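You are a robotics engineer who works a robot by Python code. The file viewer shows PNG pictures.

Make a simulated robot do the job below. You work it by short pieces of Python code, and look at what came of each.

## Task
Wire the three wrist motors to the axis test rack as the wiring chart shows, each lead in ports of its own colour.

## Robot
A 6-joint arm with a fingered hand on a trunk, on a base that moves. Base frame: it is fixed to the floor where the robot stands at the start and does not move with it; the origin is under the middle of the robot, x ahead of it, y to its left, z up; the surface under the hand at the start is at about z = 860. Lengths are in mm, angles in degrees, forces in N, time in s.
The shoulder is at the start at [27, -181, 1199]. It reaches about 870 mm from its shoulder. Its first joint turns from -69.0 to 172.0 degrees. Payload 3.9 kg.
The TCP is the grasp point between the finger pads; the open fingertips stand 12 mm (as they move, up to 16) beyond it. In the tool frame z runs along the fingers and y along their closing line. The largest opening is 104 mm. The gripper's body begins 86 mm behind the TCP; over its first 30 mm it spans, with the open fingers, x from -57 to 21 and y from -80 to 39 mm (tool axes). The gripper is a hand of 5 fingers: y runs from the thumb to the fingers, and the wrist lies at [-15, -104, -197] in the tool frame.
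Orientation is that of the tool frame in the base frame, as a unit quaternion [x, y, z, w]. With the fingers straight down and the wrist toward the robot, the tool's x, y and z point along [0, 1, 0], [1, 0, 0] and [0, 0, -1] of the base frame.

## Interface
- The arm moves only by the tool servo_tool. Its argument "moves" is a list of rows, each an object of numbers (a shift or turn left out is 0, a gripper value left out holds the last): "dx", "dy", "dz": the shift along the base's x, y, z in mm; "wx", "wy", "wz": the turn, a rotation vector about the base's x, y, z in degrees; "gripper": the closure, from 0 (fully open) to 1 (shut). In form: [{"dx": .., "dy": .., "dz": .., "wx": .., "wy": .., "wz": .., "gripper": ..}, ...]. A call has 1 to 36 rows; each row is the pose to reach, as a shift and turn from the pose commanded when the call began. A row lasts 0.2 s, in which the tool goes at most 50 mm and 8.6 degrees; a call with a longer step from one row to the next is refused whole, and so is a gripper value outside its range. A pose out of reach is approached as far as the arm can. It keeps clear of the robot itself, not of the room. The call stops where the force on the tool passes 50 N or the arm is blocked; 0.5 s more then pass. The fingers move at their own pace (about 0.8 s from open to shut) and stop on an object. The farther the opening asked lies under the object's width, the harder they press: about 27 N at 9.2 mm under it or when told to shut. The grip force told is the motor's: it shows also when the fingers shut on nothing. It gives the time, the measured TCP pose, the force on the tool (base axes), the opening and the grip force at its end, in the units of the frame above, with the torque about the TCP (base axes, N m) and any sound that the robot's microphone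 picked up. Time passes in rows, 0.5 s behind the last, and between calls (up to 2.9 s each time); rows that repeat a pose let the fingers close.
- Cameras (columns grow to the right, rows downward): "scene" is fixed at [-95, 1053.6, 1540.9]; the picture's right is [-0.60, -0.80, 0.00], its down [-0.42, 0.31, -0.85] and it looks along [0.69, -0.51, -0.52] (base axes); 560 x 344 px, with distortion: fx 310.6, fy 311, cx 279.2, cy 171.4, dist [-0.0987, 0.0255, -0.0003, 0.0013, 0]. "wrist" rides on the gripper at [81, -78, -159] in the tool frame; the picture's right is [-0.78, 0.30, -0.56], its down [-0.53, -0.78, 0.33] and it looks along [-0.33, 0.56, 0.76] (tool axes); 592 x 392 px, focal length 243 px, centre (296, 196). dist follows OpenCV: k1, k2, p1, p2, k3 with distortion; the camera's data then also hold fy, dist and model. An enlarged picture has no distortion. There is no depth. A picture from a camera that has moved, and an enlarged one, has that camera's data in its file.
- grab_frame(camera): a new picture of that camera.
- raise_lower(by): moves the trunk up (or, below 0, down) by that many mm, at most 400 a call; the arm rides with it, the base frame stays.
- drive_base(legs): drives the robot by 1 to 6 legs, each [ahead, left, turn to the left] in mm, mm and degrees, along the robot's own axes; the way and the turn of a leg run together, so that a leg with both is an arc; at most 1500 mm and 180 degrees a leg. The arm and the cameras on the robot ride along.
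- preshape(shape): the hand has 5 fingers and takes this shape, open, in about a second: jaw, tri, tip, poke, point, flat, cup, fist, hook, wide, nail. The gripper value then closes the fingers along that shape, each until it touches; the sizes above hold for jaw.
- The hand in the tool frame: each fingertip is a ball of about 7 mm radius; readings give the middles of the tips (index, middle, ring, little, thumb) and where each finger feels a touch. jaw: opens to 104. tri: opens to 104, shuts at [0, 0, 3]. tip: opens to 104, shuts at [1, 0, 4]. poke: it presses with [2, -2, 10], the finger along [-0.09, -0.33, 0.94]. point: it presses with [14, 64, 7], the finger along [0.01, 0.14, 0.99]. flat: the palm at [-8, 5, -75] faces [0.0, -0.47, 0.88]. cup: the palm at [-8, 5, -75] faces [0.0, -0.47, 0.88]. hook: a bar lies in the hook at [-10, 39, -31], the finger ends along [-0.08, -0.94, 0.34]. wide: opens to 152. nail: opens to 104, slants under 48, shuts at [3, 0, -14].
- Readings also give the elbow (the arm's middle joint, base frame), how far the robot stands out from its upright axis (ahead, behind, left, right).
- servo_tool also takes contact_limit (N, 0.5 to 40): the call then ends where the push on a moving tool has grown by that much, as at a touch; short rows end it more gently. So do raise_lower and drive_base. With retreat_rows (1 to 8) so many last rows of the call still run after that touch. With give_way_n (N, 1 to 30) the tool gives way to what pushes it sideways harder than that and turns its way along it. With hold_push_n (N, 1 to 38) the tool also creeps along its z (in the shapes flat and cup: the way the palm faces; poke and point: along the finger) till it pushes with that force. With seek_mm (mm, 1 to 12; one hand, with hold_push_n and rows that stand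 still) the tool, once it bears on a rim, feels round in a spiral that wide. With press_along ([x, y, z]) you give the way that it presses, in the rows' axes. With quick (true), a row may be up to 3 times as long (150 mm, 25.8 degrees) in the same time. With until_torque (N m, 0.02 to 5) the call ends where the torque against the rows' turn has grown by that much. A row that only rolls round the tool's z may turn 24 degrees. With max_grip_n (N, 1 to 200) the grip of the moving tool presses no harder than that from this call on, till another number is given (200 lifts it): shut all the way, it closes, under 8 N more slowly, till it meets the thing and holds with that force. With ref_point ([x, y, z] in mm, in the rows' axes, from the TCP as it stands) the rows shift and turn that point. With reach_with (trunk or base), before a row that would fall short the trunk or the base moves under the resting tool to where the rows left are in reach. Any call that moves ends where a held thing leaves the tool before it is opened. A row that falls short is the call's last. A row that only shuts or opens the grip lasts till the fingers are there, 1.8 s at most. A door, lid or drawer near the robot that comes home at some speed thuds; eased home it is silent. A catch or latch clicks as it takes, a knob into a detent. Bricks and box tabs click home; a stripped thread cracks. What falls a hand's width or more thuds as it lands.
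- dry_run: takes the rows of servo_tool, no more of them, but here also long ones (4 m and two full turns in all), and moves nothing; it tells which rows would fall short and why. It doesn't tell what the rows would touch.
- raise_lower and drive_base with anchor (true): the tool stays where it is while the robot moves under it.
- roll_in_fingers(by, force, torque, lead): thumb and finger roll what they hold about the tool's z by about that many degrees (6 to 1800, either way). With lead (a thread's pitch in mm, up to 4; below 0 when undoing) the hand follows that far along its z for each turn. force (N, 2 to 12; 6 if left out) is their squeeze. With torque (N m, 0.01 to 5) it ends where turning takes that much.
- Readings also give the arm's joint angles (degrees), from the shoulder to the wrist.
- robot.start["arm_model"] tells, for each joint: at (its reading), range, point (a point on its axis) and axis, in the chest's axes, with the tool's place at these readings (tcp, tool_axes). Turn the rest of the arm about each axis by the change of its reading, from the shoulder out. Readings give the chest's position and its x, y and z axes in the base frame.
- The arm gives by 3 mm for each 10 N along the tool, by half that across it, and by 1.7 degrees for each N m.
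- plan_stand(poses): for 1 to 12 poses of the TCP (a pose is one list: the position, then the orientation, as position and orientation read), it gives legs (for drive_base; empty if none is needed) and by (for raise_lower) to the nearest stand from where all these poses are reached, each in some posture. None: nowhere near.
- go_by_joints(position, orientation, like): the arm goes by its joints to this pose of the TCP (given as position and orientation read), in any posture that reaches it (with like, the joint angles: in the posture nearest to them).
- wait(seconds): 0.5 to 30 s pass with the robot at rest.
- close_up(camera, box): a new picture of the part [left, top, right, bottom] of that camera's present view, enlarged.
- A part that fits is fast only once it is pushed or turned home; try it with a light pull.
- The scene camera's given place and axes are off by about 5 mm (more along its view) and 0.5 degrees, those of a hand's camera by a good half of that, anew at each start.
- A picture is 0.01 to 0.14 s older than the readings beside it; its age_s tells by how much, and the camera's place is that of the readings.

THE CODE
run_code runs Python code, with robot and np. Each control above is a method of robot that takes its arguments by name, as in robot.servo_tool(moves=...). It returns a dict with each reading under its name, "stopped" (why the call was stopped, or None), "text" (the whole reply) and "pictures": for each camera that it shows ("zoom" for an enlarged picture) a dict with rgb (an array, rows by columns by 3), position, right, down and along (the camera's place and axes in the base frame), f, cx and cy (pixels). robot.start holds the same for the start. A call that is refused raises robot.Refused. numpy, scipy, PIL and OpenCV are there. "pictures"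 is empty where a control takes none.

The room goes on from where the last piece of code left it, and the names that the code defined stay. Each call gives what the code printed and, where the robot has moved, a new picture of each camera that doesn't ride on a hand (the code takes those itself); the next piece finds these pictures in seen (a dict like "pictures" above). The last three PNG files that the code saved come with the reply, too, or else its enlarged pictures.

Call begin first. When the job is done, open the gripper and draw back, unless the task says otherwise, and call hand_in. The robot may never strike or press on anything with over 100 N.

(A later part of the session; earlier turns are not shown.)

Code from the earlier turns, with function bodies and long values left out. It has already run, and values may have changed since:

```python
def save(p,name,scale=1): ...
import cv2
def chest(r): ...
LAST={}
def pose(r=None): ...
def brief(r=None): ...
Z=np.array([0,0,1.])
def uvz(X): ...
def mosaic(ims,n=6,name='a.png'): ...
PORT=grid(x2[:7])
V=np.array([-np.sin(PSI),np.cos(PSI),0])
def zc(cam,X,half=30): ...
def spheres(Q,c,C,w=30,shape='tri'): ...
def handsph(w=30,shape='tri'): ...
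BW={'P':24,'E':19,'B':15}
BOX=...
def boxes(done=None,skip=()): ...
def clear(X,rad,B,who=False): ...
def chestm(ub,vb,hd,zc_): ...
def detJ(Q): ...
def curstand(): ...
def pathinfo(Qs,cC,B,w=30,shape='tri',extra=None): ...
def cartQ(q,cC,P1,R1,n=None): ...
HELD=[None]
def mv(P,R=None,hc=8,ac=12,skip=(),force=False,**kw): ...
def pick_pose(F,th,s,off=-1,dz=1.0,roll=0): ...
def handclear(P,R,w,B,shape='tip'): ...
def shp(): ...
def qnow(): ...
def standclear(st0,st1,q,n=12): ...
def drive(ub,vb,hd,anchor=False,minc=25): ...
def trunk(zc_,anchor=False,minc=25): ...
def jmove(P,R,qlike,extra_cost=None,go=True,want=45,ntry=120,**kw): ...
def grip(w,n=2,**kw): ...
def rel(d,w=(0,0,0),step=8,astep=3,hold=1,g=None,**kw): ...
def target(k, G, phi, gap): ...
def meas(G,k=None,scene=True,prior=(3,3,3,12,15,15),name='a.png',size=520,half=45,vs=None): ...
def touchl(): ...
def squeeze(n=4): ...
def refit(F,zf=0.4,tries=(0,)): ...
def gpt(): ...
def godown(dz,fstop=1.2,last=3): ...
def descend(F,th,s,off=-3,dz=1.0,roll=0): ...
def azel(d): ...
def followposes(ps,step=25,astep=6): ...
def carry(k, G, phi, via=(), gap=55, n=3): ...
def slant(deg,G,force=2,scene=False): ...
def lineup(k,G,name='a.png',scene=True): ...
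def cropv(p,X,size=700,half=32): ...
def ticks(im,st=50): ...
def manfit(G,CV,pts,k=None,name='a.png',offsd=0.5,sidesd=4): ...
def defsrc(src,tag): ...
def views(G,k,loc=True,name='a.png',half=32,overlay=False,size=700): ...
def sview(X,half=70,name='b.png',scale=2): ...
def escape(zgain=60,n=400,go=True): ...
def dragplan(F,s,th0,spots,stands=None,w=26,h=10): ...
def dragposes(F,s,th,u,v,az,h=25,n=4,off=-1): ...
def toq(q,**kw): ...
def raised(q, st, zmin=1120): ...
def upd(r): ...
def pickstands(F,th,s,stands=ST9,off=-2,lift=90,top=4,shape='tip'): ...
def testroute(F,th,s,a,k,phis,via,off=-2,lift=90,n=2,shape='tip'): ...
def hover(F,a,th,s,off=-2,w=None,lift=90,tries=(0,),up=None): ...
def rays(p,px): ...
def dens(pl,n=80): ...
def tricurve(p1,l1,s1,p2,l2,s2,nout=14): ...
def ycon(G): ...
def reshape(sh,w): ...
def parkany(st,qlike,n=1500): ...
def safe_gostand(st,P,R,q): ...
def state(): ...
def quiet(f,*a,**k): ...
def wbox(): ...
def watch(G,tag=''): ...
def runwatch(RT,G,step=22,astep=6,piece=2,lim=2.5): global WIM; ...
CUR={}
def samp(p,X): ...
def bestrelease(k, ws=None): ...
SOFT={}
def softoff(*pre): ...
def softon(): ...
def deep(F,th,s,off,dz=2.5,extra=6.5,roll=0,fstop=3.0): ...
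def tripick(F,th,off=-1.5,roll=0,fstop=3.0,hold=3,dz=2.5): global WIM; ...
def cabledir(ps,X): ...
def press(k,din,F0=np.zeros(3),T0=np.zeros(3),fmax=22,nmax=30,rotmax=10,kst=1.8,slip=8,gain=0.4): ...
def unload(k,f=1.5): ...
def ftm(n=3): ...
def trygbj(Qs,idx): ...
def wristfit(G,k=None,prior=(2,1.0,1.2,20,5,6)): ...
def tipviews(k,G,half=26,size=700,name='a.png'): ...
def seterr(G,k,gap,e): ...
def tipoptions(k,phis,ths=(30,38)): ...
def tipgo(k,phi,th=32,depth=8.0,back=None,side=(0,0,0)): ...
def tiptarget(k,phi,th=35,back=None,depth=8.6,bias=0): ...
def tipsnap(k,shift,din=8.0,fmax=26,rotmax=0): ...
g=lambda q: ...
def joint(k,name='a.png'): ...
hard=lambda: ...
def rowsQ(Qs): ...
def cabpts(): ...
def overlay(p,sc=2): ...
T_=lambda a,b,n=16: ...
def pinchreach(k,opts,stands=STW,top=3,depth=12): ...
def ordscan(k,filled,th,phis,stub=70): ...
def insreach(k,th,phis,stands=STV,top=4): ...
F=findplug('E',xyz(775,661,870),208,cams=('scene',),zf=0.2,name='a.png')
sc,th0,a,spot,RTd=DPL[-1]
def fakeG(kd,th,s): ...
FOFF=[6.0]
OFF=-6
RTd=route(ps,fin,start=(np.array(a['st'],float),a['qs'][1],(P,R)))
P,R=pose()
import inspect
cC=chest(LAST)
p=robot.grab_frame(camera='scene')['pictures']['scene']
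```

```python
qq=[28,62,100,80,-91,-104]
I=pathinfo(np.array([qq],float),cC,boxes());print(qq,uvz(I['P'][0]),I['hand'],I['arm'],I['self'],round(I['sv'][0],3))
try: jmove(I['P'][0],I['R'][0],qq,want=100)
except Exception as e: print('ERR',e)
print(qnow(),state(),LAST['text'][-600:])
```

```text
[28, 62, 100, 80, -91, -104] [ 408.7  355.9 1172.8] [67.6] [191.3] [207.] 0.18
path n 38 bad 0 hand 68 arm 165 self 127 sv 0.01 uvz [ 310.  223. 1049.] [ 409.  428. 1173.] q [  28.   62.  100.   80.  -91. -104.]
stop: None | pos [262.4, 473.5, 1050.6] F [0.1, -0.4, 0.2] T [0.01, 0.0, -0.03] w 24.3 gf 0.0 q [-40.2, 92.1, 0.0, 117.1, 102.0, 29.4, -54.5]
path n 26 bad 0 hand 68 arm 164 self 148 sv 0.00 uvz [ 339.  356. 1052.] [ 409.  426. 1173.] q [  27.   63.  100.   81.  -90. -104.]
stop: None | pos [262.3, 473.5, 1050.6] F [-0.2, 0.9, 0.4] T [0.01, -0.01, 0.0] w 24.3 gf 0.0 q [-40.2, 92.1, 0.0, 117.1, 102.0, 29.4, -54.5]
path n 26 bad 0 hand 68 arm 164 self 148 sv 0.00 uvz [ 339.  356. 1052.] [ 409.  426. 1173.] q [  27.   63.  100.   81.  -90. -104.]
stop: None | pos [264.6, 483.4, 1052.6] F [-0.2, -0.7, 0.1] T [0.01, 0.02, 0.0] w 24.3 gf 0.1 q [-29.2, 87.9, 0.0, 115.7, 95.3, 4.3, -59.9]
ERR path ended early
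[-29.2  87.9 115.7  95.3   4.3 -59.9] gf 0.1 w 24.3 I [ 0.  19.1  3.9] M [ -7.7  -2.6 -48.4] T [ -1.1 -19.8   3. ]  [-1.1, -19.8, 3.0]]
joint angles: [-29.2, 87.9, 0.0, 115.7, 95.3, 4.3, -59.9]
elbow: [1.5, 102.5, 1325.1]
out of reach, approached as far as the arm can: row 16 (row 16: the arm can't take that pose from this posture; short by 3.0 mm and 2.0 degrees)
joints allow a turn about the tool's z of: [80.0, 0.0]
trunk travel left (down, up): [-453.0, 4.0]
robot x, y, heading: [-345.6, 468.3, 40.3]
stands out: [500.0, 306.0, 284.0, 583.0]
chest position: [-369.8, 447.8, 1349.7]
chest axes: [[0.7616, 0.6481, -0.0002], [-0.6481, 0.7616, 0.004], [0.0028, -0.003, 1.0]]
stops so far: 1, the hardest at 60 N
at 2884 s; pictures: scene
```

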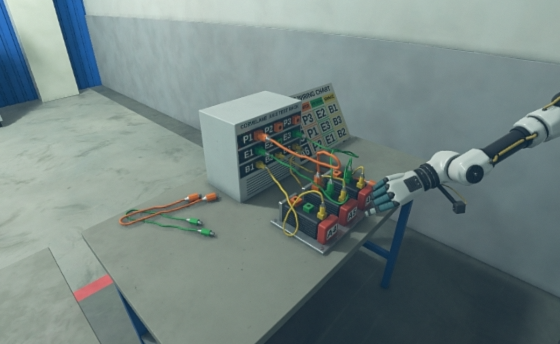

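```python
q0=qnow()
for dq in ([0,0,0,0,-40,0],[10,-8,-8,0,-40,0],[0,-10,-10,0,-40,0]):
  for n in (6,12,24):
    Qs=[q0+np.array(dq)*t/n for t in range(n+1)]
    rows,I=rowsQ(Qs);r=robot.dry_run(moves=rows);print(dq,n,I['hand'].min().round(),I['sv'][-1].round(3),r['text'][:260].replace('\n',' | '))
```

```text
[0, 0, 0, 0, -40, 0] 6 114.0 0.024 every row is in reach | fingertips at the last pose, as now bent (base frame): [[173.0, 417.0, 955.0], [175.0, 401.0, 1009.0], [191.0, 403.0, 1020.0], [199.0, 407.0, 1029.0], [187.0, 381.0, 960.0]]
[0, 0, 0, 0, -40, 0] 12 114.0 0.024 every row is in reach | fingertips at the last pose, as now bent (base frame): [[173.0, 417.0, 955.0], [175.0, 401.0, 1009.0], [191.0, 403.0, 1020.0], [199.0, 407.0, 1029.0], [187.0, 381.0, 960.0]]
[0, 0, 0, 0, -40, 0] 24 114.0 0.024 every row is in reach | fingertips at the last pose, as now bent (base frame): [[173.0, 417.0, 955.0], [175.0, 401.0, 1009.0], [191.0, 403.0, 1020.0], [199.0, 407.0, 1029.0], [187.0, 381.0, 960.0]]
[10, -8, -8, 0, -40, 0] 6 110.0 0.083 every row is in reach | fingertips at the last pose, as now bent (base frame): [[247.0, 428.0, 982.0], [242.0, 403.0, 1034.0], [256.0, 401.0, 1046.0], [264.0, 401.0, 1056.0], [254.0, 389.0, 983.0]]
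[10, -8, -8, 0, -40, 0] 12 110.0 0.083 every row is in reach | fingertips at the last pose, as now bent (base frame): [[247.0, 428.0, 982.0], [242.0, 403.0, 1034.0], [256.0, 401.0, 1046.0], [264.0, 401.0, 1056.0], [254.0, 389.0, 983.0]]
[10, -8, -8, 0, -40, 0] 24 110.0 0.083 every row is in reach | fingertips at the last pose, as now bent (base frame): [[247.0, 428.0, 982.0], [242.0, 403.0, 1034.0], [256.0, 401.0, 1046.0], [264.0, 401.0, 1056.0], [254.0, 389.0, 983.0]]
[0, -10, -10, 0, -40, 0] 6 114.0 0.099 every row is in reach | fingertips at the last pose, as now bent (base frame): [[197.0, 373.0, 904.0], [198.0, 354.0, 958.0], [214.0, 353.0, 968.0], [224.0, 353.0, 977.0], [202.0, 334.0, 908.0]]
[0, -10, -10, 0, -40, 0] 12 114.0 0.099 every row is in reach | fingertips at the last pose, as now bent (base frame): [[197.0, 373.0, 904.0], [198.0, 354.0, 958.0], [214.0, 353.0, 968.0], [224.0, 353.0, 977.0], [202.0, 334.0, 908.0]]
[0, -10, -10, 0, -40, 0] 24 114.0 0.099 every row is in reach | fingertips at the last pose, as now bent (base frame): [[197.0, 373.0, 904.0], [198.0, 354.0, 958.0], [214.0, 353.0, 968.0], [224.0, 353.0, 977.0], [202.0, 334.0, 908.0]]
at 2884 s; pictures: scene
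```

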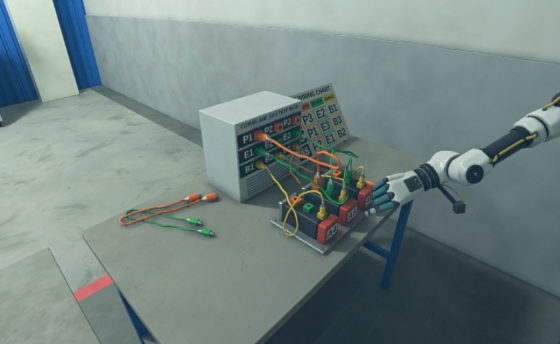

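```python
Qs=[q0+np.array([10,-8,-8,0,-40,0])*t/12 for t in range(13)]
rows,I=rowsQ(Qs);print(I['det'].round(3) if abs(I['det']).max()<100 else np.sign(I['det']),I['sv'].round(3))
r=upd(robot.servo_tool(moves=rows+rows[-1:]));brief();print(qnow(),uvz(pose()[0]),detJ(qnow()[None]),detJ(np.array([qq],float)),detJ(np.array(a['qs'])))
```

```text
[ 0.   0.  -0.  -0.  -0.  -0.  -0.  -0.  -0.1 -0.1 -0.1 -0.1 -0.1] [0.  0.  0.  0.  0.  0.  0.1 0.1 0.1 0.1 0.1 0.1 0.1]
stop: None | pos [248.5, 408.5, 986.3] F [0.2, 0.1, 0.3] T [-0.01, -0.02, -0.02] w 24.3 gf 0.0 q [-19.1, 79.8, 0.0, 108.3, 94.5, -35.9, -59.0]
[-19.1  79.8 108.3  94.5 -35.9 -59. ] [317.  358.  986.3] (array([-0.1]), array([0.1])) (array([-0.5]), array([0.2])) (array([-0.9, -0.8, -0.9]), array([0.2, 0.2, 0.2]))
at 2887 s; pictures: scene
```

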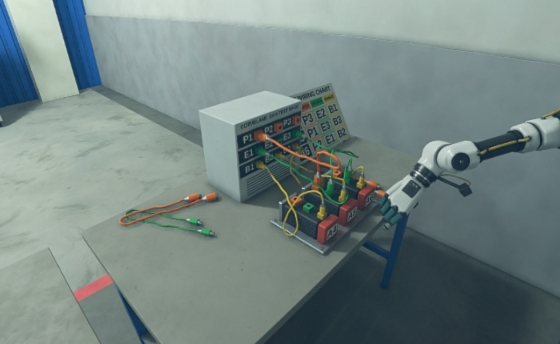

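```python
qq=[32,62,100,80,-91,-104]
I=pathinfo(np.array([qq],float),chest(LAST),boxes());print(qq,uvz(I['P'][0]),I['hand'],I['arm'],I['self'],round(I['sv'][0],3))
Qs,I2=jmove(I['P'][0],I['R'][0],qq,want=100,go=False);print(I2['sv'].min(),np.sign(I2['det']))
jmove(I['P'][0],I['R'][0],qq,want=100)
print(qnow(),state(),uvz(pose()[0]))
print(standclear(curstand(),(120,800,30,1349),qnow()))
```

```text
[32, 62, 100, 80, -91, -104] [ 419.2  362.5 1208.5] [76.9] [213.3] [207.] 0.18
path n 17 bad 0 hand 77 arm 163 self 207 sv 0.06 uvz [315. 327. 990.] [ 419.  362. 1208.] q [  32.   62.  100.   80.  -91. -104.]
0.06441779644906924 [-1. -1. -1. -1. -1. -1. -1. -1. -1. -1. -1. -1. -1. -1. -1. -1. -1.]
path n 17 bad 0 hand 77 arm 163 self 207 sv 0.06 uvz [315. 327. 990.] [ 419.  362. 1208.] q [  32.   62.  100.   80.  -91. -104.]
[  31.7   62.6  100.7   80.4  -90.6 -103.5] gf 0.2 w 24.3 I [ 0.  19.1  3.9] M [ -7.7  -2.6 -48.4] T [ -1.1 -19.8   3. ] [ 420.7  363.1 1208.5]
[np.float64(30.76738739013672), np.float64(53.80093002319336)]
at 2895 s; pictures: scene
```

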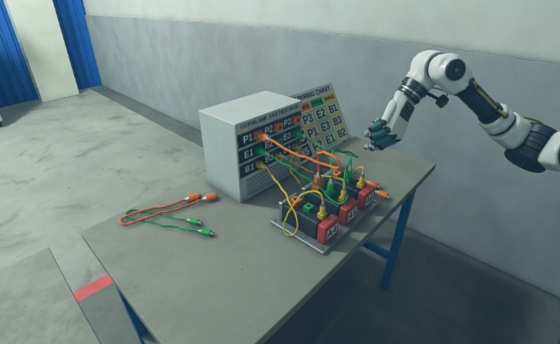

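```python
print(standclear(curstand(),(-150,790,30,1349),qnow()),standclear((-150,790,30,1349),(120,800,30,1349),qnow()))
drive(-150,790,30,minc=45);drive(120,800,30,minc=45)
P,R=pick_pose(F,th0,1,off=OFF);print(uvz(P),uvz(pose()[0]),qnow())
Qs,I2=jmove(P+Z*160,R,a['qs'][0],want=90,go=False)
```

```text
[np.float64(182.57826232910156), np.float64(67.64921569824219)] [np.float64(30.76738739013672), np.float64(150.02125549316406)]
stand [-151.9  789.7   30.2 1350.3]
Traceback (most recent call last):
  File "code423", line 2, in <module>
    drive(-150,790,30,minc=45);drive(120,800,30,minc=45)
                               ~~~~~^^^^^^^^^^^^^^^^^^^^
  File "code25", line 13, in drive
    if min(m)<minc: raise RuntimeError('drive clearance %s'%m)
                    ^^^^^^^^^^^^^^^^^^^^^^^^^^^^^^^^^^^^^^^^^^
RuntimeError: drive clearance [np.float64(31.610877990722656), np.float64(150.31419372558594)]
at 2898 s; pictures: scene
```

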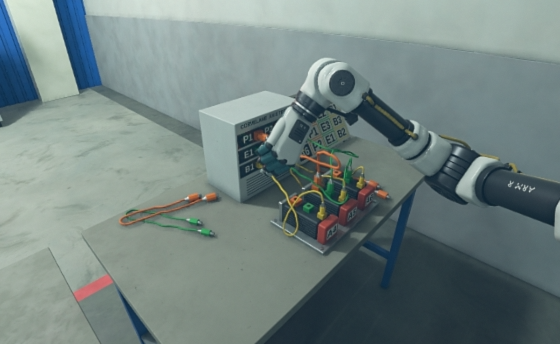

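```python
for qq in ([32,62,100,80,-91,-104],[36,48,80,80,-91,-104],[42,48,85,80,-91,-104],[45,55,90,80,-91,-104]):
    X,rad=spheres(np.array([qq],float),*chestm(120,800,30,1350));I=pathinfo(np.array([qq],float),chestm(120,800,30,1350),boxes())
    print(qq,standclear(curstand(),(120,800,30,1349),qq),clear(X[0],rad,boxes(),True),uvz(I['P'][0]))
```

```text
[32, 62, 100, 80, -91, -104] [np.float64(30.70440673828125), np.float64(148.25375366210938)] (31.5, 'CA5P_7', 5) [ 803.3  636.7 1210.4]
[36, 48, 80, 80, -91, -104] [np.float64(43.548927307128906), np.float64(95.62347412109375)] (44.1, 'CA5P_7', 6) [ 823.   678.3 1107.3]
[42, 48, 85, 80, -91, -104] [np.float64(58.453025817871094), np.float64(122.67230224609375)] (59.0, 'CA5P_7', 6) [ 836.1  706.  1188.3]
[45, 55, 90, 80, -91, -104] [np.float64(60.945533752441406), np.float64(163.85177612304688)] (61.8, 'CA5P_7', 6) [ 841.4  664.9 1263.6]
at 2898 s; pictures: none, as the robot has not moved
```

```python
qq=[42,48,85,80,-91,-104];I=pathinfo(np.array([qq],float),chest(LAST),boxes());jmove(I['P'][0],I['R'][0],qq,want=90)
drive(120,800,30,minc=45);trunk(1335)
P,R=pick_pose(F,th0,1,off=OFF);print(uvz(P),uvz(pose()[0]),qnow())
jmove(P+Z*110,R,a['qs'][0],want=60)
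```

```text
path n 5 bad 0 hand 146 arm 187 self 177 sv 0.18 uvz [ 523.  626. 1187.] [ 558.  695. 1210.] q [  42.   48.   85.   80.  -91. -104.]
stand [ 116.   803.5   30.2 1350. ]
[779.4 662.3 873.9] [ 829.   705.2 1172.9] [  41.2   49.3   86.4   81.4  -90.5 -103.2]
path n 5 bad 0 hand 59 arm 33 self 151 sv 0.23 uvz [779. 662. 984.] [ 825.  705. 1175.] q [  32.   44.   70.   79.  -93. -103.]
at 2907 s; pictures: scene
```

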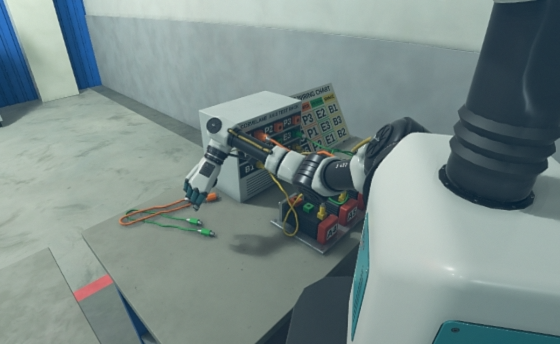

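```python
HELD[0]=None;print(shp(),OFF,FOFF)
grip(BW['E']+14,max_grip_n=200)
Qs=cartQ(qnow(),chest(LAST),P,R);X,rad=spheres(Qs[-1:],*chest(LAST));print(clear(X[0],rad,boxes(),True))
mv(P+Z*(BW['E']+7),R,hc=1,ac=5,skip=('table',));upd(robot.wait(seconds=0.5))
F2=refit(F);mosaic(F2['ims'],name='a.png');brief()
```

```text
tip -6 [6.0]
(28.2, 'rack', 16)
refit [774.6 655.3 869.6] (-153.0, -1.2) d [ 2.8  3.9 -0.4  3.1  1.1 -1.1] cost 21
stop: None | pos [648.4, 791.2, 902.9] F [-0.5, 0.1, 0.3] T [0.02, -0.01, 0.02] w 33.0 gf 0.1 q [31.8, 38.9, 0.0, 57.8, 73.9, -88.0, -113.8]
at 2909 s; pictures: scene, a.png
```

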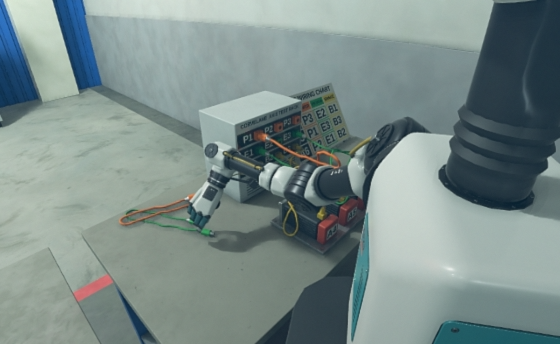

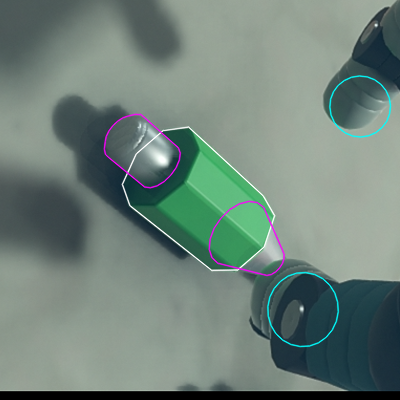

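```python
descend(F2,th0,1,off=OFF,dz=0.3);squeeze();rel([0,0,6],hold=2,step=5)
G=meas(F2,None,scene=True,size=400);WIM=[];G=watch(G,'pick');CUR['G']=G
```

```text
down: z 872.2 (aim 873.2) left 0.0 F [0.4 0.  2. ] 
  grip w 11.8 gf 26.7 F [0.0, 0.0, 3.6] [0.7, 13.7, 3.6] [0.2, -13.1, 1.8] ['touch: [[0.4, 9.4, 4.7], -, -, -, [-0.3, -9.8, 1.6]]']
in hand c [ 5.2 -0.8  2.3] theta -20.9 side 1.4 | sd [0.5 0.4 0.5 1.3 0.5 0.5] cost 33
  pick ct [ 4.9 -0.5  3. ] th -21 side 2 beyond [0.1 2. ] gf 12 F [ 0.3  0.4 -0.5] cost 22
at 2918 s; pictures: scene, a.png
```

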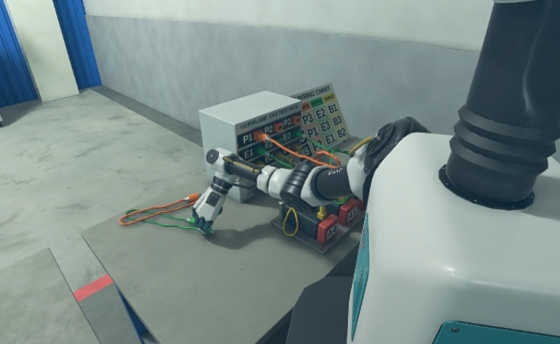

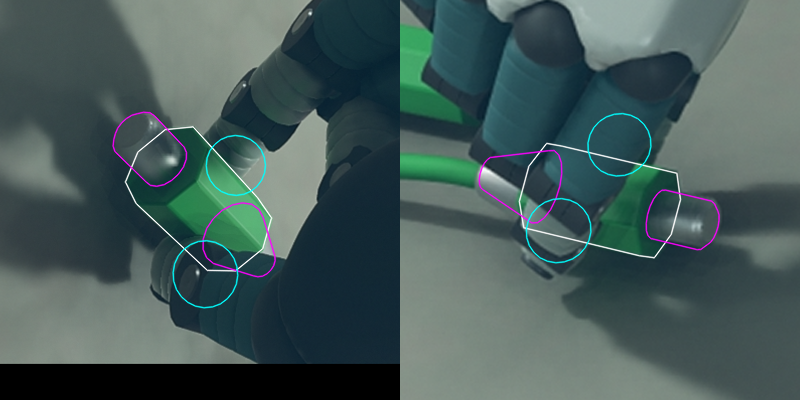

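```python
print(state(),uvz(pose()[0]))
G=runpart(RTd,G,0,4,step=14,astep=4,piece=2)
print(state(),uvz(pose()[0]),qnow(),curstand())
```

```text
gf 11.8 w 13.7 I [ 0.5 13.5  4.5] M [ -8.5  -2.5 -59.3] T [  0.5 -14.5   2.5] [779.9 656.1 878.3]
follow: hand 6 arm 25 self 119 sv 0.16 mg 29
  0 ct [ 5.  -0.8  2.3] th -20 side 1 beyond [-0.5  1.1] gf 12 F [-0.5  0.1  0. ] cost 30
follow: hand 5 arm 62 self 49 sv 0.32 mg 27
  2 ct [ 5.9 -1.4  1.7] th -21 side 1 beyond [-0.7  1.2] gf 12 F [-0.2 -0.6 -0.2] cost 13
gf 12.1 w 12.7 I [ 0.5 13.5  4.5] M [ -8.5  -2.5 -59.3] T [  0.  -16.7   3.4] [626.2 700.7 881.2] [-22.6  51.  106.   24.9 -39.8  -1. ] (np.float64(21.0526906076373), np.float64(800.7455677168491), np.float64(42.29130625796307), 1335.0)
at 2933 s; pictures: scene, c.png
```

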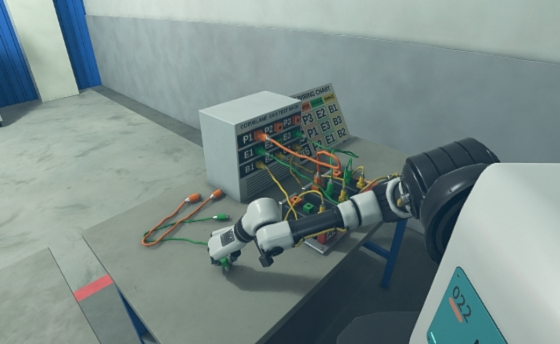

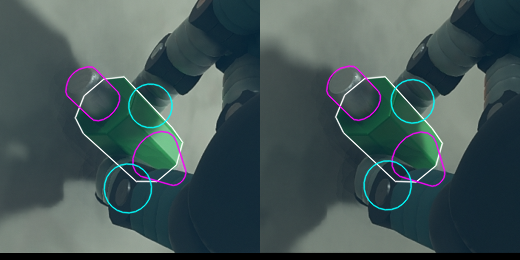

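```python
p=robot.close_up(camera='scene',box=[125,175,255,275])['pictures']['zoom'];save(p,'a.png',2);print(p['rgb'].shape)
X,rad=spheres(qnow()[None],*chest(LAST));print(clear(X[0],rad,boxes(),True))
```

```text
(344, 560, 3)
(111.1, 'CA5P_8', 8)
at 2936 s; pictures: a.png
```

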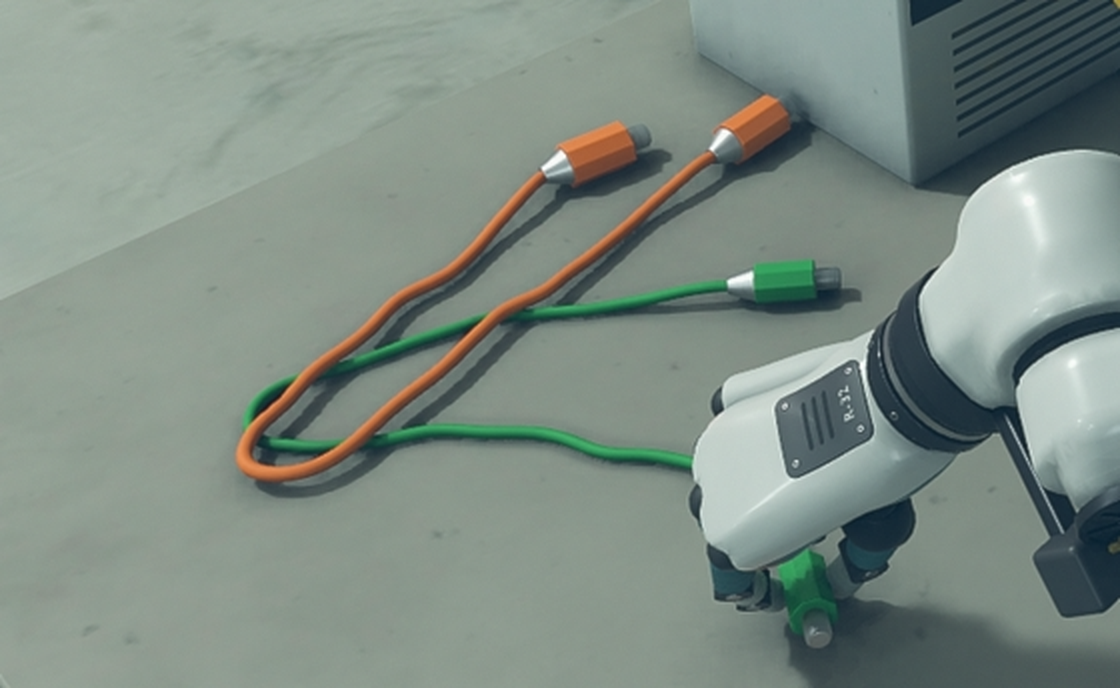

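```python
zc_=gpt()[2];G=meas(G,None,name=None,scene=False);print(uvz(G['c']),azel(G['R'][:,0]),zc_)
left=godown(G['c'][2]-869.7+0.5,fstop=1.5,last=5);print(left,LAST['mean force'],uvz(pose()[0]))
G=meas(G,None,scene=True,size=400);print(uvz(G['c']),azel(G['R'][:,0]))
P3,R3=pick_pose(dict(G,z0=860),36,1,off=OFF);Qs=cartQ(qnow(),chest(LAST),P3,R3);I=pathinfo(Qs,chest(LAST),boxes(skip=('table',)),LAST['grip_width'],'tip');print(Qs[-1],I['hand'].min(),I['arm'].min(),I['self'].min(),I['sv'].min(),I['mg'].min())
print(handclear(P3,R3,14,boxes(),'tip'))
```

```text
in hand c [ 5.1 -0.6  3.5] theta -22.7 side 0.1 | sd [0.7 0.5 0.7 1.6 0.6 0.6] cost 16
[622.2 703.2 874.8] (150.3, 0.6) 877.9574820381122
0 [0.16, 0.28, -0.52] [624.9 701.6 875.7]
in hand c [ 5.2 -0.3  4. ] theta -22.3 side -1.0 | sd [0.7 0.5 0.6 1.1 0.5 0.3] cost 37
[621.9 704.6 869.8] (151.4, 0.3)
[ 21.7  48.6  45.5  95.  -83.4 -46.6] 93.55647277832031 60.24937438964844 146.85338316904574 0.12171792120100952 23.51401522472863
(3.6, 'table', 8)
at 2942 s; pictures: scene, a.png
```

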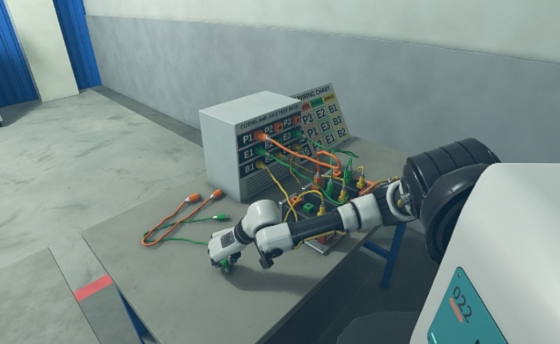

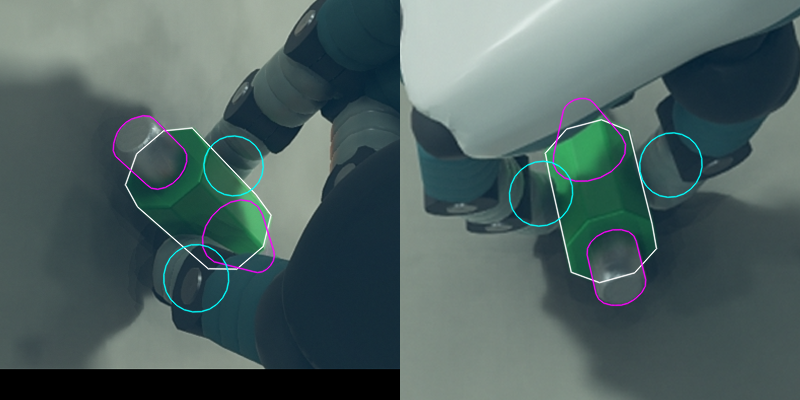

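```python
left=godown(4,fstop=1.2,last=4);print(left,LAST['mean force'],uvz(pose()[0]))
G=quiet(meas,G,None,scene=False,name=None)
G=slant(30,G,force=3);WIM=[];G=watch(G,'s1');print(state());mosaic(WIM+G['ims'],name='a.png')
```

```text
1 [0.2, 0.63, 2.1] [626.1 700.  873.2]
  slanted F [0.07, -0.37, 0.16] gf 2.7
in hand c [ 6.6 -2.1  3.1] theta 7.7 side -5.3 | sd [0.2 0.4 0.7 3.3 0.9 0.6] cost 12
[621.  701.  870.1] (155.9, 0.2)
  s1 ct [ 6.2 -1.6  4. ] th 8 side -5 beyond [-1.5  0.8] gf 3 F [-0.  -0.1  0.7] cost 11
gf 2.7 w 12.7 I [ 0.3 14.1  4.7] M [ -9.8  -3.3 -53.6] T [  0.5 -17.4   2.4]
at 2953 s; pictures: scene, a.png
```

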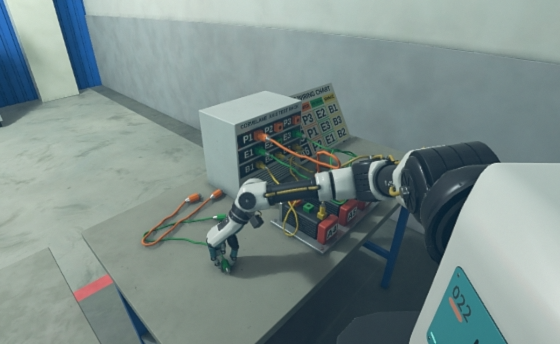

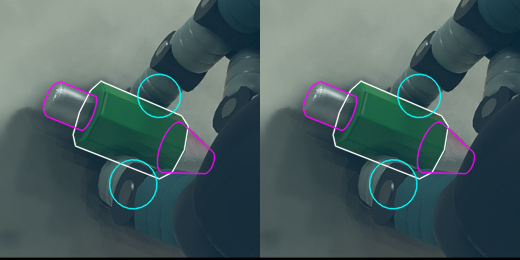

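```python
G=slant(28,G,force=3);WIM=[];G=watch(G,'s2');print(state(),touchl());G=meas(G,None,scene=True,size=500)
```

```text
slanted F [0.26, -0.41, 1.95] gf 2.9
in hand c [ 7.4 -2.7  3. ] theta 32.4 side -7.4 | sd [0.3 0.4 0.7 3.1 1.5 1. ] cost 5
[622.7 701.2 873.1] (158.2, 3.8)
  s2 ct [ 6.3 -1.6  5.3] th 32 side -7 beyond [-2.7 -0.7] gf 3 F [ 0.5 -0.6  1.2] cost 5
gf 2.9 w 12.7 I [ 0.3 14.1  4.7] M [ -9.8  -3.3 -53.6] T [  0.5 -17.4   2.4] ['touch: [[0.0, 10.0, 5.0], -, -, -, [0.3, -12.0, 4.5]]']
in hand c [ 6.8 -2.3  4. ] theta 33.0 side -7.5 | sd [0.1 0.4 0.6 1.9 0.6 0.3] cost 19
at 2958 s; pictures: scene, a.png
```

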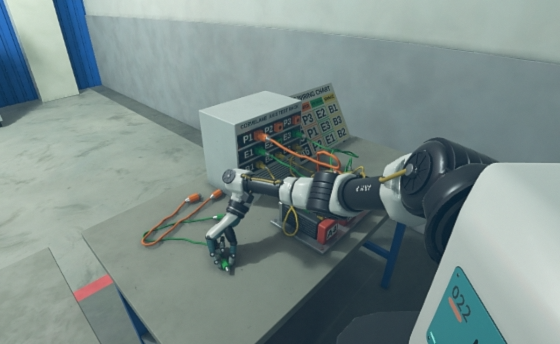

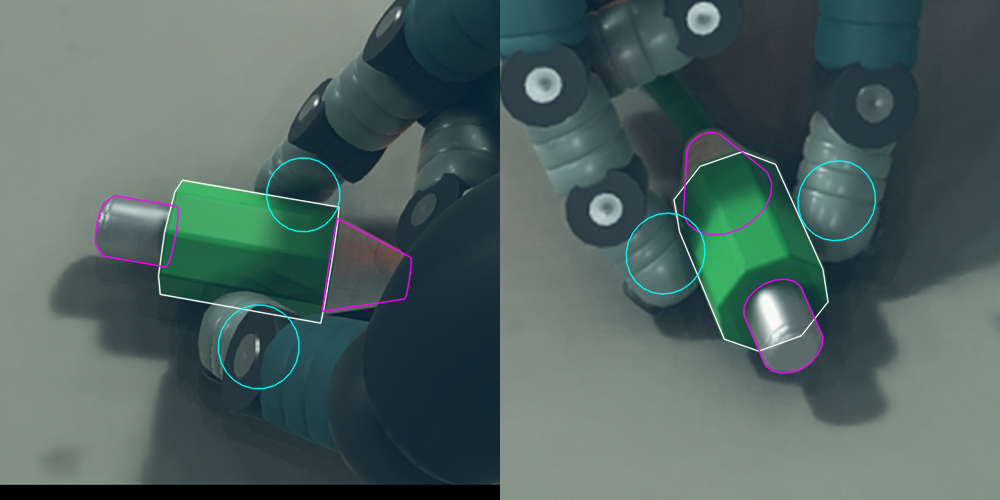

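```python
WIM=[]
upd(robot.servo_tool(moves=[{'gripper':1}]*4,max_grip_n=27));upd(robot.wait(seconds=1.5));G=watch(G,'tight');print(state(),touchl())
rel([0,0,8],step=4,hold=2);G=watch(G,'lift');upd(robot.wait(seconds=4));G=watch(G,'wait');print(state(),touchl())
G=meas(G,None,scene=True,size=400,name=None);CUR['G']=G;mosaic(WIM+[cv2.resize(i,(260,260)) for i in G['ims']],name='a.png')
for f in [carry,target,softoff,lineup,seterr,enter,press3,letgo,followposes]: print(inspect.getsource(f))
```

```text
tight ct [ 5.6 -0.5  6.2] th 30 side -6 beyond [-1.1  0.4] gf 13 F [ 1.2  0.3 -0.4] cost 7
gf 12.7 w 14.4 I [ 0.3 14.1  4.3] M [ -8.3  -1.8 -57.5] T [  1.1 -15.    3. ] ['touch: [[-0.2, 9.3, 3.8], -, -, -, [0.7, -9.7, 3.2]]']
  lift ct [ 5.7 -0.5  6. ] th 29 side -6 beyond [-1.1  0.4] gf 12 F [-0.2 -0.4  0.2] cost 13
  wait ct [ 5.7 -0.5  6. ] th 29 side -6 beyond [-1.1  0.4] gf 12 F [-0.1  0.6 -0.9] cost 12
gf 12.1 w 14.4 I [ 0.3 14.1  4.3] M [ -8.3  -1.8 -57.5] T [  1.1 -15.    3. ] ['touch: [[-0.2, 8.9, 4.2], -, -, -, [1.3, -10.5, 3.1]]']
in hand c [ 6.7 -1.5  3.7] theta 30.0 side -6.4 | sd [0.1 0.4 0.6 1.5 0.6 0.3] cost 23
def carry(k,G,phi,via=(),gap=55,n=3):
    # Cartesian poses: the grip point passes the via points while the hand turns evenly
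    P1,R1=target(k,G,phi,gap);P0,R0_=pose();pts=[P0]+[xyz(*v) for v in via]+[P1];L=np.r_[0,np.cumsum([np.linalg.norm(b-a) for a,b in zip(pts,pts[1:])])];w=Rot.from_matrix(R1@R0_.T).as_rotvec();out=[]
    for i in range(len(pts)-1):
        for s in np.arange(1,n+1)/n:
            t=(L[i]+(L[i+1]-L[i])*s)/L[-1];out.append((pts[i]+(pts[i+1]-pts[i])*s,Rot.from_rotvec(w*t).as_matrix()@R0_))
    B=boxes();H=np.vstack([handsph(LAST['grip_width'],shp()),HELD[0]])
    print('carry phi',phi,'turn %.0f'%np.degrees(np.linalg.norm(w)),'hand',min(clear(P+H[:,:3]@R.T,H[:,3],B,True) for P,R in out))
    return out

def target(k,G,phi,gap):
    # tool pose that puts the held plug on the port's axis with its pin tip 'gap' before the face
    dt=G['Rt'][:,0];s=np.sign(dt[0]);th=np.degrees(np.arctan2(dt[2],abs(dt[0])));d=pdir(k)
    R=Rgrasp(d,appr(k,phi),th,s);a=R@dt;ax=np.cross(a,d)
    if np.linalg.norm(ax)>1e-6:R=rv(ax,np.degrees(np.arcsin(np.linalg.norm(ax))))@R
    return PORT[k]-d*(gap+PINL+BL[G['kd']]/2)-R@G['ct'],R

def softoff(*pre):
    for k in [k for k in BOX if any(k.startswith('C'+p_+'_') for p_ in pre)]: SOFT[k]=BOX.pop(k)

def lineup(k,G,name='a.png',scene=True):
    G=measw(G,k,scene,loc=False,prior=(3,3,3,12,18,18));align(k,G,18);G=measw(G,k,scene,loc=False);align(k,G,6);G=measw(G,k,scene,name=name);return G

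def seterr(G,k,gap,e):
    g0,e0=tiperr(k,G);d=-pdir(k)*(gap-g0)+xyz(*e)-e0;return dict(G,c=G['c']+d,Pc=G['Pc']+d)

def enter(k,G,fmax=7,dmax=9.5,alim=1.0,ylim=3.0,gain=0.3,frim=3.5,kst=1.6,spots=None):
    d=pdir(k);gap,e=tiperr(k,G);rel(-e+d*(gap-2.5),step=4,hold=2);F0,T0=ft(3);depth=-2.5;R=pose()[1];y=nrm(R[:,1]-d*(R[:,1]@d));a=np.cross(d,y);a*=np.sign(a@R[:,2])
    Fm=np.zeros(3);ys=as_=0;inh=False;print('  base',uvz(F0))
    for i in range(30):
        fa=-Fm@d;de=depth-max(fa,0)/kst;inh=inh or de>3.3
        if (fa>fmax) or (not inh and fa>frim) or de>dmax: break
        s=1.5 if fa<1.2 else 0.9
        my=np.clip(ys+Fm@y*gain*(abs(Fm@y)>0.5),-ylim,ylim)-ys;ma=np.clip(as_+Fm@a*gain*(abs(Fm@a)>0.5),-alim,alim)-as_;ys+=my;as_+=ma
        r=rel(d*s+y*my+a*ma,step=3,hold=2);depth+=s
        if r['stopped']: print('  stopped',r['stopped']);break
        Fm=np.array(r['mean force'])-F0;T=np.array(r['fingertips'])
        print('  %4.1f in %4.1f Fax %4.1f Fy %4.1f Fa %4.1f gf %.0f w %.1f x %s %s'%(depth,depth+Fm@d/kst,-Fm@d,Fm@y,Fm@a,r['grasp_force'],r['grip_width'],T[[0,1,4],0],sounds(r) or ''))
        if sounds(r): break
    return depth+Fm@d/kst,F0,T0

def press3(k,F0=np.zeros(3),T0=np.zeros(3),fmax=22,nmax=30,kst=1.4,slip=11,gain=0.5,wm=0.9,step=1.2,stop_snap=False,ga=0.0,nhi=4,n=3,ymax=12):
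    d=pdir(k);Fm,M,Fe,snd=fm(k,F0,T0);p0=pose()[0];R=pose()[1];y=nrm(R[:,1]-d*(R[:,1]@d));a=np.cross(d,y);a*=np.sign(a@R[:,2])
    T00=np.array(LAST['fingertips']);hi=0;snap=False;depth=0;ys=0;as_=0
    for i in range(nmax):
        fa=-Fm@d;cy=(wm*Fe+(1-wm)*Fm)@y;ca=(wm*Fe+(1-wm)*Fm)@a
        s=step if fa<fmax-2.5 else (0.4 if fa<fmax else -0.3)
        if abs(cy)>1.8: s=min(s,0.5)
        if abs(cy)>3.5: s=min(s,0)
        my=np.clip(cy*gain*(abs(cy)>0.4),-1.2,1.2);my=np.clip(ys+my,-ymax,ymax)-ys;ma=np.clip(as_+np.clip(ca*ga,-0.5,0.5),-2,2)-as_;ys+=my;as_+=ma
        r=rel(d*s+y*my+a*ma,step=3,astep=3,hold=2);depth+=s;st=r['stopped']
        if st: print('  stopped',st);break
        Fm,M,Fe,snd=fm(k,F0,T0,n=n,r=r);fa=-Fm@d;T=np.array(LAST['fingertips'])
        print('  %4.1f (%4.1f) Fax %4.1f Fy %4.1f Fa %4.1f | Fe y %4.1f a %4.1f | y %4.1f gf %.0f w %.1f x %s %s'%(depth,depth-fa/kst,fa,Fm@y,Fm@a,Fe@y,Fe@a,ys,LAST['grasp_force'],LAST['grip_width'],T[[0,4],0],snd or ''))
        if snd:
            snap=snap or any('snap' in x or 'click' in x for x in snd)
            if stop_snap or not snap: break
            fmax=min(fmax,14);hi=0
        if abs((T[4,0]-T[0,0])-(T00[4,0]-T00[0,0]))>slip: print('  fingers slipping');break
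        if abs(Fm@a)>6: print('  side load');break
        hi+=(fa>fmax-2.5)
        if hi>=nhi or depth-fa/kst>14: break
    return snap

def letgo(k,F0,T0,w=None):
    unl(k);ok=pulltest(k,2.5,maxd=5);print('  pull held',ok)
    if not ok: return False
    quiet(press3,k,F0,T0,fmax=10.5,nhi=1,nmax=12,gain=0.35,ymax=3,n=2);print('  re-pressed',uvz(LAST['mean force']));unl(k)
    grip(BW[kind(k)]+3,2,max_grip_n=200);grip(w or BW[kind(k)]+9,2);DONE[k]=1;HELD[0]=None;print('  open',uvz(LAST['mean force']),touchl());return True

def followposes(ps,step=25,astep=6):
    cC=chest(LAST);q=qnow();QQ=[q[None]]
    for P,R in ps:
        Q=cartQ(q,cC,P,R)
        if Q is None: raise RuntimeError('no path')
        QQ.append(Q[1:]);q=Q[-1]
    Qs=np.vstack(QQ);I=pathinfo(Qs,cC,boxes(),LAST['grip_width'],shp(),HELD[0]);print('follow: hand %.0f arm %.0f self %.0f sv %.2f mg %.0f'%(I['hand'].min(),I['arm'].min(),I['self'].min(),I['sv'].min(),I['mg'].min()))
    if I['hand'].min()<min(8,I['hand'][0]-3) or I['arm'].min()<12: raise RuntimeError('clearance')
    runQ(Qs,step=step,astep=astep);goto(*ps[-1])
at 2966 s; pictures: scene, a.png
```

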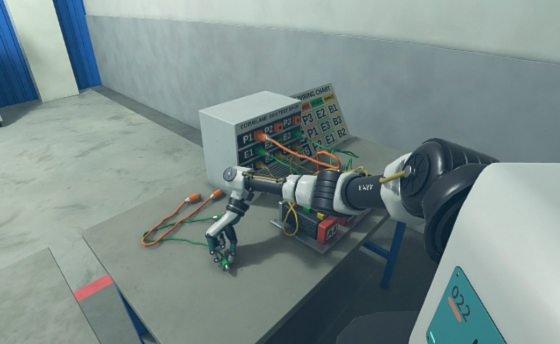

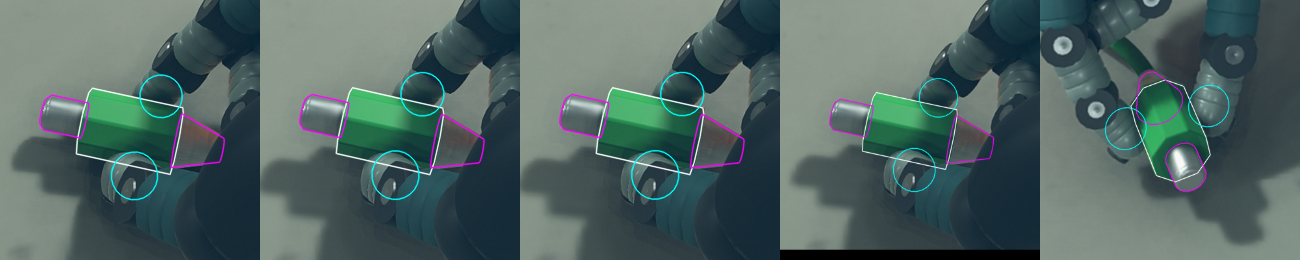

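```python
G=quiet(ycon,G);print(G['ct'])
print(list(SOFT)[:5],len(SOFT))
def byobj(P,R,w=14,extra=None,lim=12,skip=()):
    H=handsph(w,'tip');X=P+H[:,:3]@R.T;names,lo,hi=boxes(skip=skip);out={}
    for n_,l,h in zip(names,lo,hi):
        c=clear(X,H[:,3],([n_],l[None],h[None]),True);key=n_.split('_')[0]
        if c[0]<lim and (key not in out or c[0]<out[key][0]): out[key]=(c[0],n_,c[2])
    return out
for phi in (-90,-75,-60,-45,-30,-15,0,15,30,45,60):
    print(phi,byobj(*target('A4E',G,phi,-13),skip=('A4E',)))
```

```text
[ 5.7 -0.5  6. ]
[] 0
-90 {'CA4B': (-9.7, 'CA4B_22', 2), 'plugA4B': (11.4, 'plugA4B', 10)}
-75 {'CA4B': (-5.7, 'CA4B_22', 2), 'plugA4B': (5.0, 'plugA4B', 11)}
-60 {'CA4B': (-6.3, 'CA4B_26', 10), 'plugA4B': (-5.9, 'plugA4B', 11)}
-45 {'CA4B': (-11.2, 'CA4B_26', 11), 'plugA4B': (-11.5, 'plugA4B', 12)}
-30 {'CA4B': (-6.3, 'CA4B_26', 11), 'plugA4B': (-10.0, 'plugA4B', 12)}
-15 {'CA4B': (-4.2, 'CA4B_26', 21), 'plugA4B': (1.7, 'plugA4B', 13)}
0 {'CA5P': (11.0, 'CA5P_9', 44), 'CA4B': (-5.1, 'CA4B_26', 20), 'plugA4B': (8.8, 'plugA4B', 20)}
15 {'CA5P': (9.2, 'CA5P_10', 43), 'CA4B': (-10.6, 'CA4B_26', 20), 'plugA4B': (-0.3, 'plugA4B', 5)}
30 {'CA5B': (2.4, 'CA5B_10', 37), 'CA5E': (10.7, 'CA5E_1', 45), 'CA5P': (9.1, 'CA5P_10', 43), 'CA4B': (-9.3, 'CA4B_26', 19), 'plugA4B': (-7.4, 'plugA4B', 4)}
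45 {'m6': (7.5, 'm6', 48), 'A6B': (6.6, 'A6B', 48), 'CA5B': (-8.3, 'CA5B_9', 37), 'CA5E': (-22.5, 'CA5E_3', 46), 'CA5P': (11.2, 'CA5P_11', 43), 'CA4B': (-7.5, 'CA4B_25', 19), 'plugA6B': (4.5, 'plugA6B', 48), 'plugA5B': (11.8, 'plugA5B', 15), 'plugA4B': (-8.1, 'plugA4B', 4)}
60 {'m6': (7.5, 'm6', 48), 'A6E': (-3.4, 'A6E', 48), 'A6B': (3.1, 'A6B', 48), 'CA6B': (5.4, 'CA6B_10', 48), 'CE1': (-15.0, 'CE1_22', 48), 'CA5B': (-8.3, 'CA5B_9', 37), 'CA5E': (-59.0, 'CA5E_5', 47), 'CA5P': (5.0, 'CA5P_2', 45), 'CA4B': (-8.8, 'CA4B_26', 3), 'plugA6B': (0.2, 'plugA6B', 48), 'plugA4B': (-0.5, 'plugA4B', 4), 'plugA6E': (-9.5, 'plugA6E', 48), 'plugA5E': (1.5, 'plugA5E', 15)}
at 2966 s; pictures: none, as the robot has not moved
```

```python
for pre in ('CA4B','CA5P'):
    print(pre,[np.round((np.array(BOX[k][0])+BOX[k][1])/2).astype(int).tolist() for k in BOX if k.startswith(pre+'_')][::2])
softoff('A4B','A5P')
RTs={}
for phi in (0,-5):
    RTs[phi]=routes2('A4E',G,phi,via=[(540,600,990),(450,470,1050),(470,385,1050)],gap=45)
softon()
p=zc('scene',PORT['A4E'],45);save(p,'a.png',2)
```

```text
CA4B [[772, 384, 988], [744, 395, 990], [709, 408, 986], [654, 426, 977], [610, 443, 961], [588, 452, 941], [568, 462, 912], [587, 478, 872], [599, 472, 908], [594, 465, 937], [590, 446, 968], [577, 424, 992], [555, 416, 1011], [518, 414, 1000]]
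CA5P [[608, 304, 1017], [595, 330, 1066], [570, 354, 1111], [529, 384, 1136], [484, 390, 1126], [516, 376, 1096], [574, 374, 1092], [632, 374, 1090], [690, 378, 1092], [747, 376, 1100]]
phi 0 pitch 0 yaw 0 (14.5, 'plugA4B', 50) route 1.23 path 0.70 final 0.99 [(0, [80.0, 800.0, 15.0, 1340.0]), (2, [-110.0, 725.0, 15.0, 1340.0]), (4, [-110.0, 725.0, 0.0, 1340.0])] [  33.   25.   64.   83.  -60. -132.]
phi -5 pitch 0 yaw 0 (14.4, 'plugA4B', 50) route 1.34 path 0.70 final 1.19 [(0, [80.0, 800.0, 15.0, 1340.0]), (2, [-110.0, 725.0, 15.0, 1340.0]), (4, [-110.0, 650.0, 15.0, 1340.0])] [   8.   38.   92.   75.  -36. -105.]
at 2966 s; pictures: a.png
```

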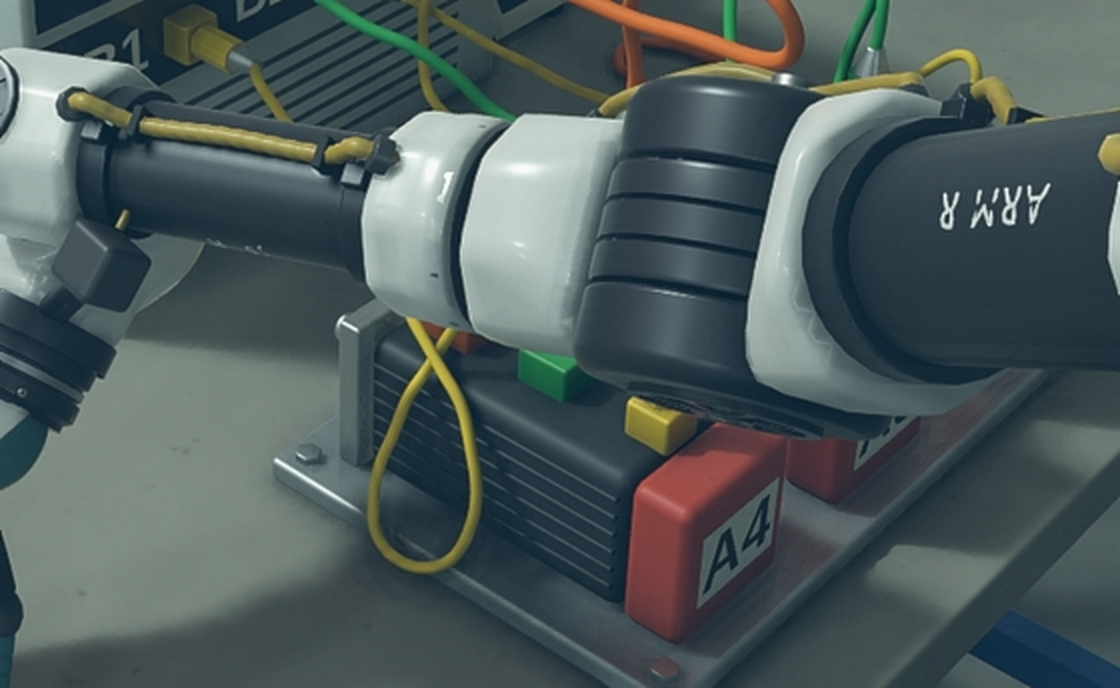

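```python
for phi in (0,-5):
 for gap in (8,16,30,45,60):
  for dv in (0,12,24,36):
    P_,R_=target('A4E',G,phi,gap);P_=P_-V*dv;o=byobj(P_,R_,skip=('A4E',),lim=10)
    Hs=HELD[0];names,lo,hi=boxes();m=[i for i,n_ in enumerate(names) if n_.startswith('CA4B')];c=clear(P_+Hs[:,:3]@R_.T,Hs[:,3],([names[i] for i in m],lo[m],hi[m]),True)
    print(phi,gap,dv,o,'| plug',c)
```

```text
0 8 0 {'CA5P': (-10.0, 'CA5P_9', 44), 'CA4B': (0.0, 'CA4B_23', 0)} | plug (-7.4, 'CA4B_24', 2)
0 8 12 {'CA5P': (-8.9, 'CA5P_9', 44), 'CA4B': (-5.7, 'CA4B_23', 0)} | plug (-2.3, 'CA4B_24', 2)
0 8 24 {'CA5P': (-7.1, 'CA5P_9', 43), 'CA4B': (-7.1, 'CA4B_24', 2)} | plug (9.5, 'CA4B_24', 2)
0 8 36 {'CA5P': (-8.7, 'CA5P_10', 42), 'CA4B': (-10.2, 'CA4B_25', 4)} | plug (20.7, 'CA4B_25', 2)
0 16 0 {'CA5P': (-18.0, 'CA5P_9', 44), 'CA4B': (0.0, 'CA4B_23', 0)} | plug (-14.1, 'CA4B_24', 2)
0 16 12 {'CA5P': (-15.1, 'CA5P_9', 43), 'CA4B': (-8.6, 'CA4B_24', 0)} | plug (-4.3, 'CA4B_25', 2)
0 16 24 {'CA5P': (-15.1, 'CA5P_9', 43), 'CA4B': (-10.5, 'CA4B_25', 2)} | plug (7.4, 'CA4B_25', 2)
0 16 36 {'CA5P': (-14.4, 'CA5P_10', 42), 'CA4B': (-3.7, 'CA4B_25', 3)} | plug (19.4, 'CA4B_25', 2)
0 30 0 {'CA5P': (-21.0, 'CA5P_9', 44), 'CA4B': (-0.0, 'CA4B_25', 8)} | plug (-10.4, 'CA4B_24', 1)
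0 30 12 {'CA5P': (-19.3, 'CA5P_9', 43), 'CA4B': (-4.8, 'CA4B_24', 0)} | plug (-2.7, 'CA4B_24', 1)
0 30 24 {'CA5P': (-22.7, 'CA5P_9', 43), 'CA4B': (-2.3, 'CA4B_24', 0)} | plug (8.2, 'CA4B_25', 2)
0 30 36 {'CA5P': (-20.4, 'CA5P_9', 42), 'CA4B': (3.3, 'CA4B_25', 2)} | plug (19.9, 'CA4B_25', 2)
0 45 0 {'CA5P': (-21.0, 'CA5P_8', 44), 'CA4B': (9.7, 'CA4B_25', 8)} | plug (-8.4, 'CA4B_24', 1)
0 45 12 {'CA5P': (-26.8, 'CA5P_8', 43)} | plug (-4.3, 'CA4B_25', 1)
0 45 24 {'CA5P': (-20.9, 'CA5P_9', 43)} | plug (7.5, 'CA4B_25', 1)
0 45 36 {'CA5P': (-19.9, 'CA5P_9', 42)} | plug (19.4, 'CA4B_25', 1)
0 60 0 {'CA5P': (-21.0, 'CA5P_8', 44)} | plug (-3.3, 'CA4B_24', 0)
0 60 12 {'CA5P': (-24.9, 'CA5P_8', 43)} | plug (0.2, 'CA4B_25', 0)
0 60 24 {'CA5P': (-19.8, 'CA5P_9', 39)} | plug (11.7, 'CA4B_25', 0)
0 60 36 {'CA5P': (-19.3, 'CA5P_8', 38)} | plug (23.6, 'CA4B_25', 1)
-5 8 0 {'CA5P': (-9.6, 'CA5P_9', 44), 'CA4B': (-0.2, 'CA4B_23', 0)} | plug (-7.4, 'CA4B_24', 2)
-5 8 12 {'CA5P': (-9.6, 'CA5P_9', 44), 'CA4B': (-6.9, 'CA4B_23', 0)} | plug (-2.5, 'CA4B_24', 2)
-5 8 24 {'CA5P': (-7.1, 'CA5P_9', 43), 'CA4B': (-9.0, 'CA4B_24', 2)} | plug (9.3, 'CA4B_24', 2)
-5 8 36 {'CA5P': (-6.9, 'CA5P_9', 43), 'CA4B': (-10.3, 'CA4B_25', 4)} | plug (20.5, 'CA4B_25', 2)
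-5 16 0 {'CA5P': (-16.8, 'CA5P_9', 44), 'CA4B': (-0.2, 'CA4B_23', 0)} | plug (-13.9, 'CA4B_24', 2)
-5 16 12 {'CA5P': (-16.8, 'CA5P_9', 44), 'CA4B': (-8.7, 'CA4B_24', 0)} | plug (-4.6, 'CA4B_25', 2)
-5 16 24 {'CA5P': (-15.1, 'CA5P_9', 43), 'CA4B': (-9.5, 'CA4B_25', 2)} | plug (7.2, 'CA4B_25', 2)
-5 16 36 {'CA5P': (-14.6, 'CA5P_9', 43), 'CA4B': (-4.7, 'CA4B_25', 3)} | plug (19.2, 'CA4B_25', 2)
-5 30 0 {'CA5P': (-18.0, 'CA5P_9', 44), 'CA4B': (-0.7, 'CA4B_25', 8)} | plug (-10.4, 'CA4B_24', 1)
-5 30 12 {'CA5P': (-18.0, 'CA5P_9', 44), 'CA4B': (-4.8, 'CA4B_24', 0)} | plug (-2.9, 'CA4B_24', 1)
-5 30 24 {'CA5P': (-25.0, 'CA5P_9', 43), 'CA4B': (-2.2, 'CA4B_24', 0)} | plug (8.0, 'CA4B_25', 2)
-5 30 36 {'CA5P': (-17.0, 'CA5P_9', 43), 'CA4B': (2.8, 'CA4B_25', 2)} | plug (19.6, 'CA4B_25', 2)
-5 45 0 {'CA5P': (-18.0, 'CA5P_8', 44), 'CA4B': (9.4, 'CA4B_25', 8)} | plug (-8.4, 'CA4B_24', 1)
-5 45 12 {'CA5P': (-24.0, 'CA5P_8', 43)} | plug (-4.5, 'CA4B_25', 1)
-5 45 24 {'CA5P': (-23.0, 'CA5P_8', 43)} | plug (7.2, 'CA4B_25', 1)
-5 45 36 {'CA5P': (-18.9, 'CA5P_9', 39)} | plug (19.2, 'CA4B_25', 1)
-5 60 0 {'CA5P': (-18.0, 'CA5P_8', 44)} | plug (-3.3, 'CA4B_24', 0)
-5 60 12 {'CA5P': (-24.0, 'CA5P_8', 43)} | plug (-0.0, 'CA4B_25', 0)
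-5 60 24 {'CA5P': (-23.0, 'CA5P_8', 43)} | plug (11.5, 'CA4B_25', 0)
-5 60 36 {'CA5P': (-20.1, 'CA5P_7', 42)} | plug (23.4, 'CA4B_25', 0)
at 2966 s; pictures: none, as the robot has not moved
```

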